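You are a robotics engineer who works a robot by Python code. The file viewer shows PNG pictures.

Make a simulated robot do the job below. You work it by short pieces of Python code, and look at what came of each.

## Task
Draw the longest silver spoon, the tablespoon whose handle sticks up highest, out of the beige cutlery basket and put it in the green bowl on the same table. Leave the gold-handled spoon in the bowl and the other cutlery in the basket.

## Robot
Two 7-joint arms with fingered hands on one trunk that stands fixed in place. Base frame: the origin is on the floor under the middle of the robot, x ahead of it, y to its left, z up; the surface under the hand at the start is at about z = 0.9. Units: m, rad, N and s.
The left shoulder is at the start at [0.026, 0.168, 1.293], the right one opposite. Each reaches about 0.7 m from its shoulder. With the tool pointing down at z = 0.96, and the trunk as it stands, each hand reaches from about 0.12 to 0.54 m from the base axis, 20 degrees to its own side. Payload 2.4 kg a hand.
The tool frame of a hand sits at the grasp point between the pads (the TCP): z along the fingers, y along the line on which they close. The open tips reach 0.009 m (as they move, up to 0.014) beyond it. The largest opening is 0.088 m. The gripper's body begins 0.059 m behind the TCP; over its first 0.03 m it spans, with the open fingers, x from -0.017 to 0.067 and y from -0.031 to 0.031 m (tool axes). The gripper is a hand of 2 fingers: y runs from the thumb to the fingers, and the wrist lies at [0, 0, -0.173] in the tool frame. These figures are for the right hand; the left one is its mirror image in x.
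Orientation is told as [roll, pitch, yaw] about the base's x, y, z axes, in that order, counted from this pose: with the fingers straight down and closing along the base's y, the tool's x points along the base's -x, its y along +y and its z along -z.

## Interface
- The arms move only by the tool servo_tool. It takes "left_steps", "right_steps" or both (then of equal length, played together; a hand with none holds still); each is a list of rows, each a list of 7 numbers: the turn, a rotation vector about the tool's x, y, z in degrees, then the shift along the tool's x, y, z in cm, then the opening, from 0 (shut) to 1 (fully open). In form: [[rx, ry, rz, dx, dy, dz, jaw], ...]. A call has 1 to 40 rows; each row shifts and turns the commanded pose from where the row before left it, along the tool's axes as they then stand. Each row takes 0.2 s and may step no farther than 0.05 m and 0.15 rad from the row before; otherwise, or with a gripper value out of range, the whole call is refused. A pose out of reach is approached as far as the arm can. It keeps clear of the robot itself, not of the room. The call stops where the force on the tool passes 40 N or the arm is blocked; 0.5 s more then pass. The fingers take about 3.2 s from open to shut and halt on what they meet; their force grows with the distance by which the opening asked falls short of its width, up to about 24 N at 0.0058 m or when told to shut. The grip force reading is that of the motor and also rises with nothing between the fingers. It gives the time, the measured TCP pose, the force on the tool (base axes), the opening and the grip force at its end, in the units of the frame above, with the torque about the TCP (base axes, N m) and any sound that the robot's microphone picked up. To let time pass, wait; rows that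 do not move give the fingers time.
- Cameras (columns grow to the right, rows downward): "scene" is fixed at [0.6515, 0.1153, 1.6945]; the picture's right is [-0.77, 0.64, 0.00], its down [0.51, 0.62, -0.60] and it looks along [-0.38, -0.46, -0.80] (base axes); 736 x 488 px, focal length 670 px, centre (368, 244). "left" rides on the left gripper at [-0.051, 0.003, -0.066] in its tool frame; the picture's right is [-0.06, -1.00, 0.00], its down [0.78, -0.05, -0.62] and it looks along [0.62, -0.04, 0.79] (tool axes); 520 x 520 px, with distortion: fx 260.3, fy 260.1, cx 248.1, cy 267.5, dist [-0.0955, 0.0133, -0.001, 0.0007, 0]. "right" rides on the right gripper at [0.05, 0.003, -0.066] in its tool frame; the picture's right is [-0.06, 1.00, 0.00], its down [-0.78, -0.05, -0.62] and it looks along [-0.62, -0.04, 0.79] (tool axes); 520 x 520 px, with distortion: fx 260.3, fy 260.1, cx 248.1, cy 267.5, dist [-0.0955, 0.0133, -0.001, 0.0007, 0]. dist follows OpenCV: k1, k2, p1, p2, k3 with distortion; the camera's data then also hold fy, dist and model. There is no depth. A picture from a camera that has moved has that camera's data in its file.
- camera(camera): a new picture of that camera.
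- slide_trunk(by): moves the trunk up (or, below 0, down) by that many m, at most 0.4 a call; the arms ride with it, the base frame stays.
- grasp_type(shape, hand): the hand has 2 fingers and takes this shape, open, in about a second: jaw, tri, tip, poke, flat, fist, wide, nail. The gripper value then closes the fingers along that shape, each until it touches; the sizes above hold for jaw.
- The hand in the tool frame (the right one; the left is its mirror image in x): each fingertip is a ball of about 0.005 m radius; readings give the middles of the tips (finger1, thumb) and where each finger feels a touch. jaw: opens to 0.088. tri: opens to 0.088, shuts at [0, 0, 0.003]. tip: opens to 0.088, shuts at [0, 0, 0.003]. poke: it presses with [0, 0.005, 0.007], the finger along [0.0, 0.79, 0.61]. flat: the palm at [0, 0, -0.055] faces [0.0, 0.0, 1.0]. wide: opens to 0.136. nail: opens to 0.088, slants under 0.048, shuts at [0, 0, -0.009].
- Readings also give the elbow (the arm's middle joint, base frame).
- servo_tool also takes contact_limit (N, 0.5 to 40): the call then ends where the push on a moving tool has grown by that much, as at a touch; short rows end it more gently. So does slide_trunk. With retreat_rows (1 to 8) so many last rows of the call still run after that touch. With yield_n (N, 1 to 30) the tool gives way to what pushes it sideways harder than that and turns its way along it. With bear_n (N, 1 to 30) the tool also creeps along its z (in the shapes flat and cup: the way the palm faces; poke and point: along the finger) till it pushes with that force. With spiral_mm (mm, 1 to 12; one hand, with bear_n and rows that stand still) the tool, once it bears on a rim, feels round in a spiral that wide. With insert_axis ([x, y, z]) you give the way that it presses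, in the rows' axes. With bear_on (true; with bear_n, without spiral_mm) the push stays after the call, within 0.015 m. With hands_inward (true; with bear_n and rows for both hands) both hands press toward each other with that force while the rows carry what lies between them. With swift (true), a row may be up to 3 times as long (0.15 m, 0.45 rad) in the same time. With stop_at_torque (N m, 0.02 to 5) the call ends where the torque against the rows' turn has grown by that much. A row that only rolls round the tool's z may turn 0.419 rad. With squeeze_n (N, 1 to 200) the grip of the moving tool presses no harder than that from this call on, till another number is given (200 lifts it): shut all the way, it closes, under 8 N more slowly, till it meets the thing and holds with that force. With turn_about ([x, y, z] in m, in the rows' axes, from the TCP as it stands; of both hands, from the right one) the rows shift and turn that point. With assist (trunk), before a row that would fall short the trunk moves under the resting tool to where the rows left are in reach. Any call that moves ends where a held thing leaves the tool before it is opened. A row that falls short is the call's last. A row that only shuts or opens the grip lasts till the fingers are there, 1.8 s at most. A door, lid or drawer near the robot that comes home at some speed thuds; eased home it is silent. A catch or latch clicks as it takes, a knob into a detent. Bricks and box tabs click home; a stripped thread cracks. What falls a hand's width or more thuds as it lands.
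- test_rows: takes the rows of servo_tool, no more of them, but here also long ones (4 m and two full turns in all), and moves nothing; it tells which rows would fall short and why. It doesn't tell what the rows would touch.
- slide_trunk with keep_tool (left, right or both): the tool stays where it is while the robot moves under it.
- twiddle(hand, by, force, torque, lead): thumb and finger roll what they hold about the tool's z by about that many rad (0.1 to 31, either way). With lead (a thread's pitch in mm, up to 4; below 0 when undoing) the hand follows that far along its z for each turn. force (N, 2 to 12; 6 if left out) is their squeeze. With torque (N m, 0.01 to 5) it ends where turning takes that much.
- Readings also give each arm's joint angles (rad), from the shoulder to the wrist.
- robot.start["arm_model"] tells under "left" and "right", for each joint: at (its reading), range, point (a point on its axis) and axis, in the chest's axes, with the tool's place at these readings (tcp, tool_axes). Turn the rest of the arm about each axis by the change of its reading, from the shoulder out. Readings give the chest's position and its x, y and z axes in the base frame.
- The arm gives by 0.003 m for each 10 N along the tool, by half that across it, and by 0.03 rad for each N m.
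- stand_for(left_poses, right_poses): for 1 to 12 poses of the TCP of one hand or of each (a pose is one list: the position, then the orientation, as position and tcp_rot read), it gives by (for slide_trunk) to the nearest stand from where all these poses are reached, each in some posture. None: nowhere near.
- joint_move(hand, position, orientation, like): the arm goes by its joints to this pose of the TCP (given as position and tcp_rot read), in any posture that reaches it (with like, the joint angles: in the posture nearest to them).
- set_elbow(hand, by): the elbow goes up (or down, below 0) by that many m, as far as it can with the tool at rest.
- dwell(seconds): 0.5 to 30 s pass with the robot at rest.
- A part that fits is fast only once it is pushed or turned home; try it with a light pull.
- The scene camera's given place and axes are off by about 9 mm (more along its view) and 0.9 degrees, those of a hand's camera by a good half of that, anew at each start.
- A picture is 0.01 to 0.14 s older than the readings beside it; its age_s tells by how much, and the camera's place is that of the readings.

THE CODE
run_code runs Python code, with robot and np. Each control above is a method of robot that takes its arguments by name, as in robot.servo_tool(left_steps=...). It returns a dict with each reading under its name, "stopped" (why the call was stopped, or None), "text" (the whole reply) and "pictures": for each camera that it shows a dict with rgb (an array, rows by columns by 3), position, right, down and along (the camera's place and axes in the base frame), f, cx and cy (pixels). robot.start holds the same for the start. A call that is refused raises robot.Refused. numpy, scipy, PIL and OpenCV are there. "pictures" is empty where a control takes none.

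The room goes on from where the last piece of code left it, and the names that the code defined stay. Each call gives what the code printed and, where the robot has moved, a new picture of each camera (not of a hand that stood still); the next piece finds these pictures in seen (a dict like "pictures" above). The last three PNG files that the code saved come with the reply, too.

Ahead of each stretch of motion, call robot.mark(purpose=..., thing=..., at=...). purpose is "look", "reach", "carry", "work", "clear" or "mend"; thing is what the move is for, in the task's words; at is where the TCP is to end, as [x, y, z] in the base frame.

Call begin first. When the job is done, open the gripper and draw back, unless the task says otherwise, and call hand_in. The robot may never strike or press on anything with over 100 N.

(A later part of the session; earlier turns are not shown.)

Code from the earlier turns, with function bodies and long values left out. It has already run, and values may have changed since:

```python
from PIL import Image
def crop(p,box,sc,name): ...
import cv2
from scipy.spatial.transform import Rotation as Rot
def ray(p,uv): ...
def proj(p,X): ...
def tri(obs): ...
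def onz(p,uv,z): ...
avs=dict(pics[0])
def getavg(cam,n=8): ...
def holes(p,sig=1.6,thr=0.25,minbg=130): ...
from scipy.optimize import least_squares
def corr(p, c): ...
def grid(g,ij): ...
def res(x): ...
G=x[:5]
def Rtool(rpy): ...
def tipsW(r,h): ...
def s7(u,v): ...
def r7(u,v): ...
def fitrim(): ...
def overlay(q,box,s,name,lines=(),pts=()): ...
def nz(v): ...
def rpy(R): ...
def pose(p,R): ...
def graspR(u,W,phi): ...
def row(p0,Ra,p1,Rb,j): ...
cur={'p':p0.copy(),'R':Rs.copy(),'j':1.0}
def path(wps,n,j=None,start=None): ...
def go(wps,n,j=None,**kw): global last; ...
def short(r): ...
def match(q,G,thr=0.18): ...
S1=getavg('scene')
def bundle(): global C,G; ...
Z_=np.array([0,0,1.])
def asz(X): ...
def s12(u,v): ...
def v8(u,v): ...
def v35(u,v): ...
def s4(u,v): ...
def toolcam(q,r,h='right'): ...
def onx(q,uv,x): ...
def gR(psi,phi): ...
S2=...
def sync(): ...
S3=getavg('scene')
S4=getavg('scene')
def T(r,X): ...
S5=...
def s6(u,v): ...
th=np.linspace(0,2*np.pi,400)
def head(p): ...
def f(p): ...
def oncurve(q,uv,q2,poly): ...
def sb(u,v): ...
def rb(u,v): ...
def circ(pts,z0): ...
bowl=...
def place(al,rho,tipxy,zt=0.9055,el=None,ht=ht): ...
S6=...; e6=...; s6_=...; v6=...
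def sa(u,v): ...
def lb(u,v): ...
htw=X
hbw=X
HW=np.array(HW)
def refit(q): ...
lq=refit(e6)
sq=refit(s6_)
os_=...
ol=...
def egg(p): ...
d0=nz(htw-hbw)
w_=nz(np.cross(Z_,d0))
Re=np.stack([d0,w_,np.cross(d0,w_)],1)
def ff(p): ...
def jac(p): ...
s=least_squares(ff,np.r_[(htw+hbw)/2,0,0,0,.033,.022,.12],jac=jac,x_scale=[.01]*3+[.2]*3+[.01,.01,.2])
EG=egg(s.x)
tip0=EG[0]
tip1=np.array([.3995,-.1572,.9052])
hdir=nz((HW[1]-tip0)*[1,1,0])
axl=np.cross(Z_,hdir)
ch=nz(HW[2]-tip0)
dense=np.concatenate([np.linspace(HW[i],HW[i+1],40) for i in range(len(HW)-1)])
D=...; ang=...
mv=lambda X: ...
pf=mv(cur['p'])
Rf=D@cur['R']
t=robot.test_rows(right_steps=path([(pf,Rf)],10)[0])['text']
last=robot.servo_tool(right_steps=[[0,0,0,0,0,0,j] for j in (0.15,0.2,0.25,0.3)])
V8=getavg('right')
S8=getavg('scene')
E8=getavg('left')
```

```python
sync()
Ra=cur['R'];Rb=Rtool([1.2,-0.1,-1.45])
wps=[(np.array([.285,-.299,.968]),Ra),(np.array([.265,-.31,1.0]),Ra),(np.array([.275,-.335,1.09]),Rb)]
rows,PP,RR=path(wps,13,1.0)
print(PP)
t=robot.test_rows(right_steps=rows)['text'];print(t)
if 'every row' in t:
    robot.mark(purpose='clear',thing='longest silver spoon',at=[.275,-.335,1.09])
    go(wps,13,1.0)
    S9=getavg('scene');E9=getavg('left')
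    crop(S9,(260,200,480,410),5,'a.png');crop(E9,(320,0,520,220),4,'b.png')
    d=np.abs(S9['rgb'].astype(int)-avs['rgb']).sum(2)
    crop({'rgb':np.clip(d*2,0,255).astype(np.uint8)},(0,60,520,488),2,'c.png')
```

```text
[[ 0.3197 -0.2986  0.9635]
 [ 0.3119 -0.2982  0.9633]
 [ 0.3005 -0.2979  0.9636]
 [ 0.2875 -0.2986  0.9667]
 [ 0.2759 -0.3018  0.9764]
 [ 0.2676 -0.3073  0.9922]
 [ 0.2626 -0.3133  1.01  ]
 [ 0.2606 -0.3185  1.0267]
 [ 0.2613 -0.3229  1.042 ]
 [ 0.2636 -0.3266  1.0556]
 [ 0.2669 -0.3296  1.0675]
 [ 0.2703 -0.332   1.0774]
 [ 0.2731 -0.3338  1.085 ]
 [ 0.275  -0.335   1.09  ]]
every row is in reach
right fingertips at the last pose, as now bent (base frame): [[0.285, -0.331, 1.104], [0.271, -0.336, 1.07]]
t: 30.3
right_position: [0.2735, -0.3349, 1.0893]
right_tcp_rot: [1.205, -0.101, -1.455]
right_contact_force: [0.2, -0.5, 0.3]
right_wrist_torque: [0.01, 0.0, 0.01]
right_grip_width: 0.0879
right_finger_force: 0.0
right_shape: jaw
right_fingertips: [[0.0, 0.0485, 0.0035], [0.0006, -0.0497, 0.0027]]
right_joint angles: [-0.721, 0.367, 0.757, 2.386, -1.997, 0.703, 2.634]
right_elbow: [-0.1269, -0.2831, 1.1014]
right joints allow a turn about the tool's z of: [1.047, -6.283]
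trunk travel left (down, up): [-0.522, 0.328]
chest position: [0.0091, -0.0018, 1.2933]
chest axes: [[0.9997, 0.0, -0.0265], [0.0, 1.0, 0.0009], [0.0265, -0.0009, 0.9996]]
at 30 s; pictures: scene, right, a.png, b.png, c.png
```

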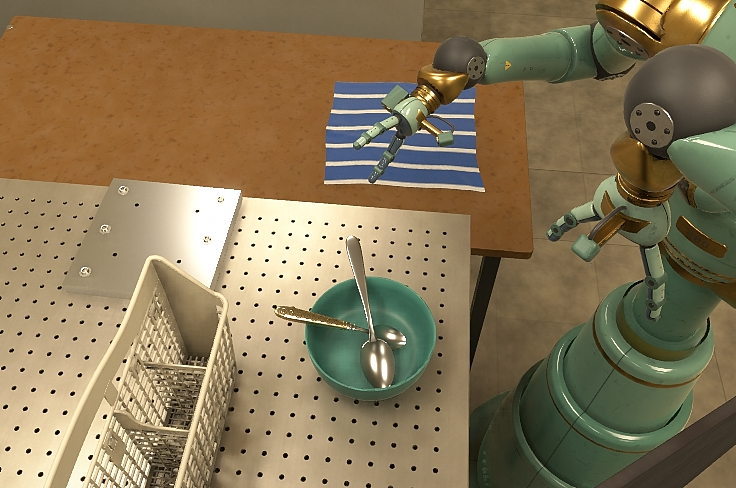

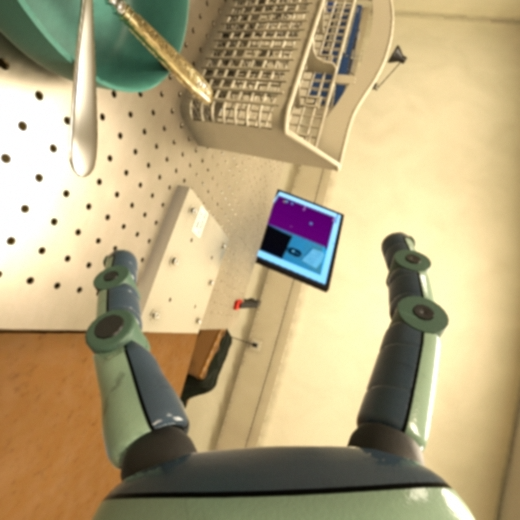

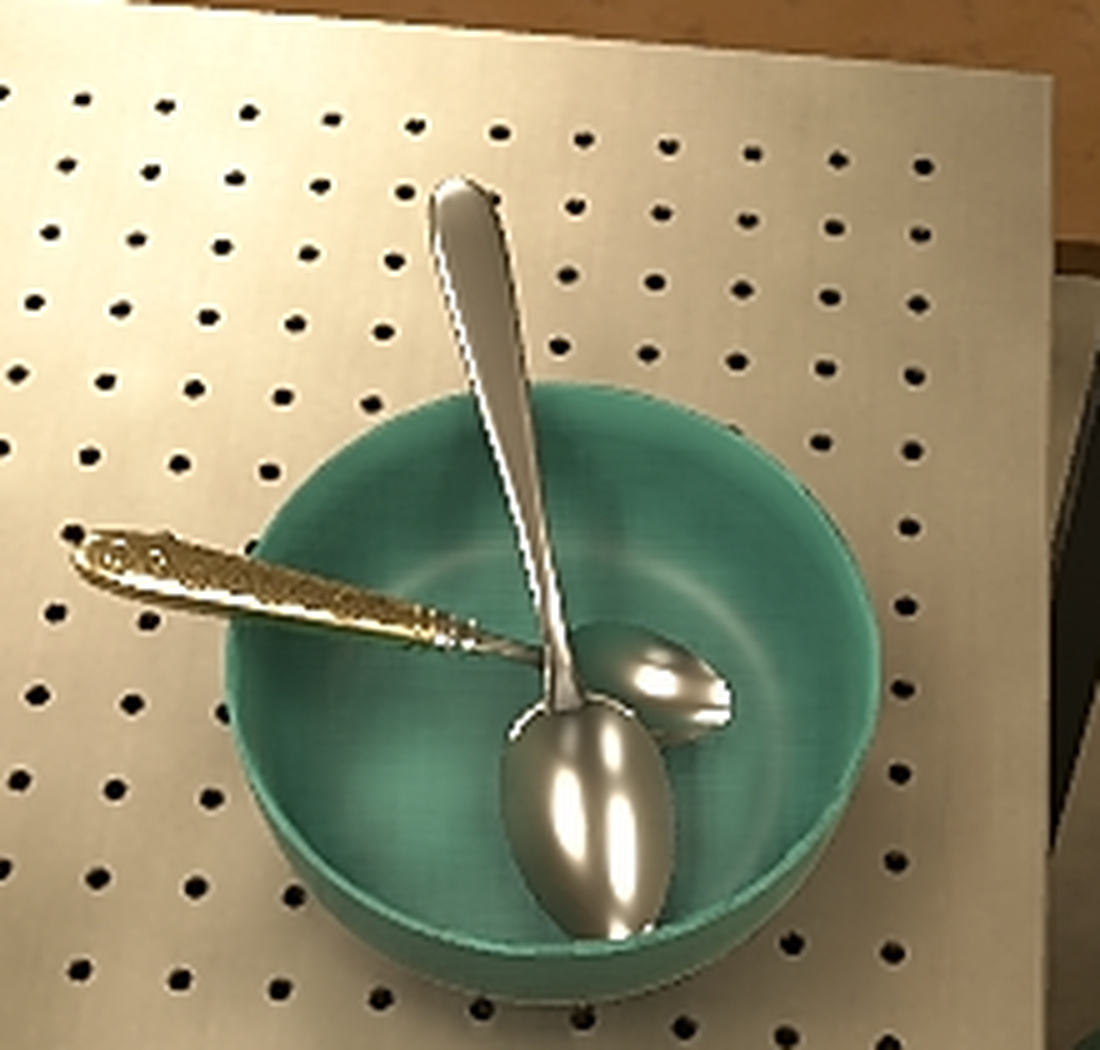

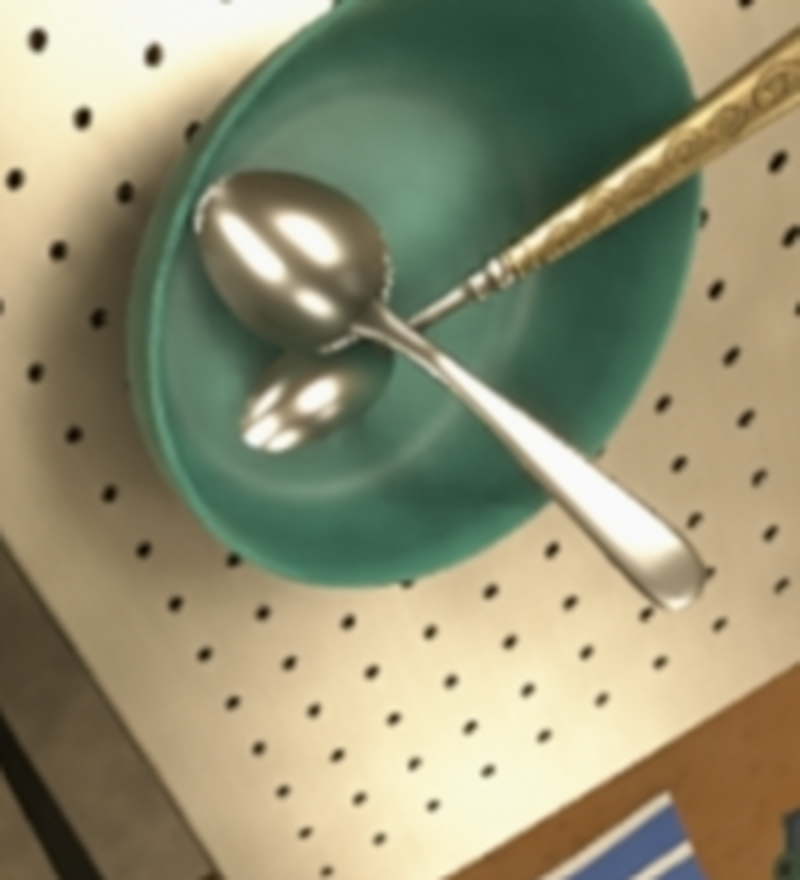

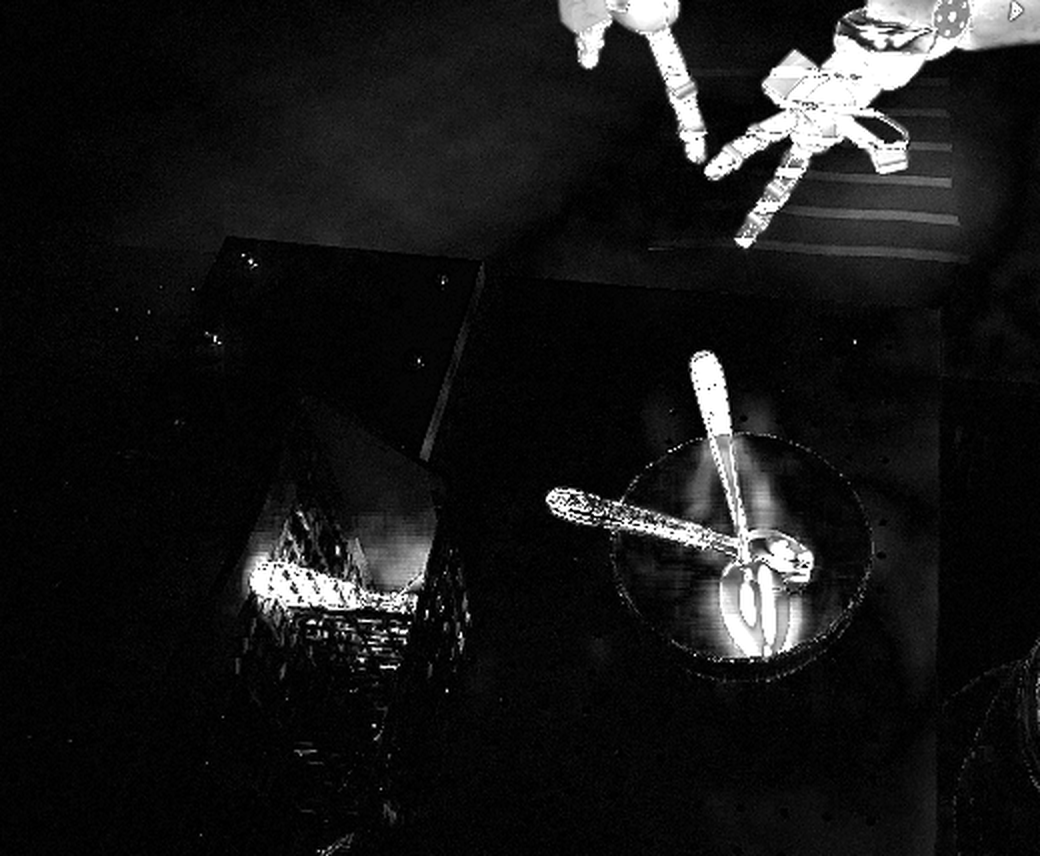

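```python
im=Image.new('RGB',(1440,840))
for i,p in enumerate([avs,S1,S3,S4,S5,S9]):
    im.paste(Image.fromarray(p['rgb']).crop((125,418,205,488)).resize((480,420),Image.LANCZOS),(i%3*480,i//3*420))
im.save('a.png')
print([round(float(np.abs(p['rgb'][476:488,158:178].astype(int)-avs['rgb'][476:488,158:178]).mean()),1) for p in [S1,S2,S3,S4,S5,S6,S9]])
```

```text
[0.5, 0.7, 1.0, 3.3, 3.2, 3.3, 3.3]
at 30 s; pictures: a.png
```

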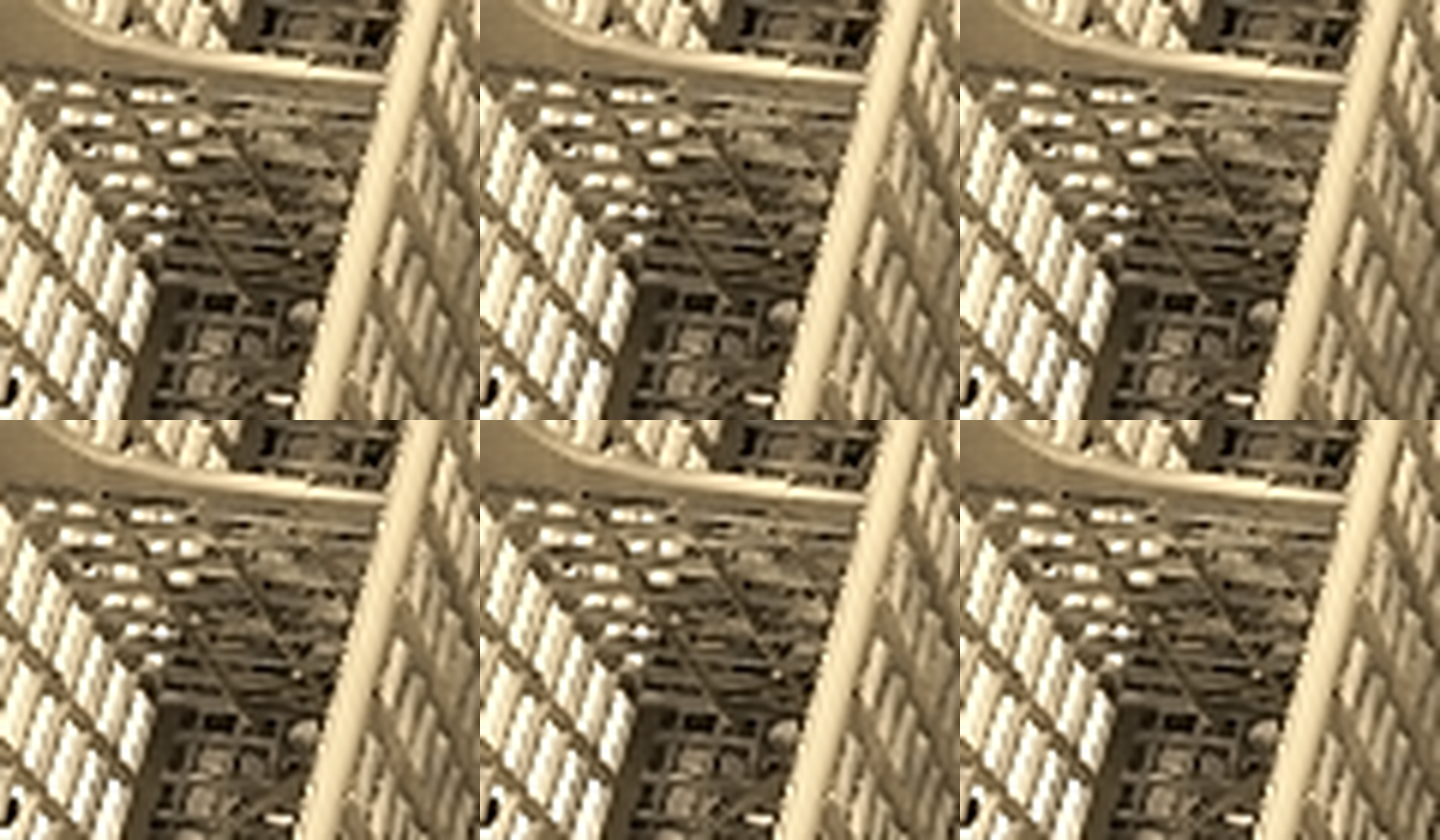

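Request:
hand_in()

```text
Handed in.
```

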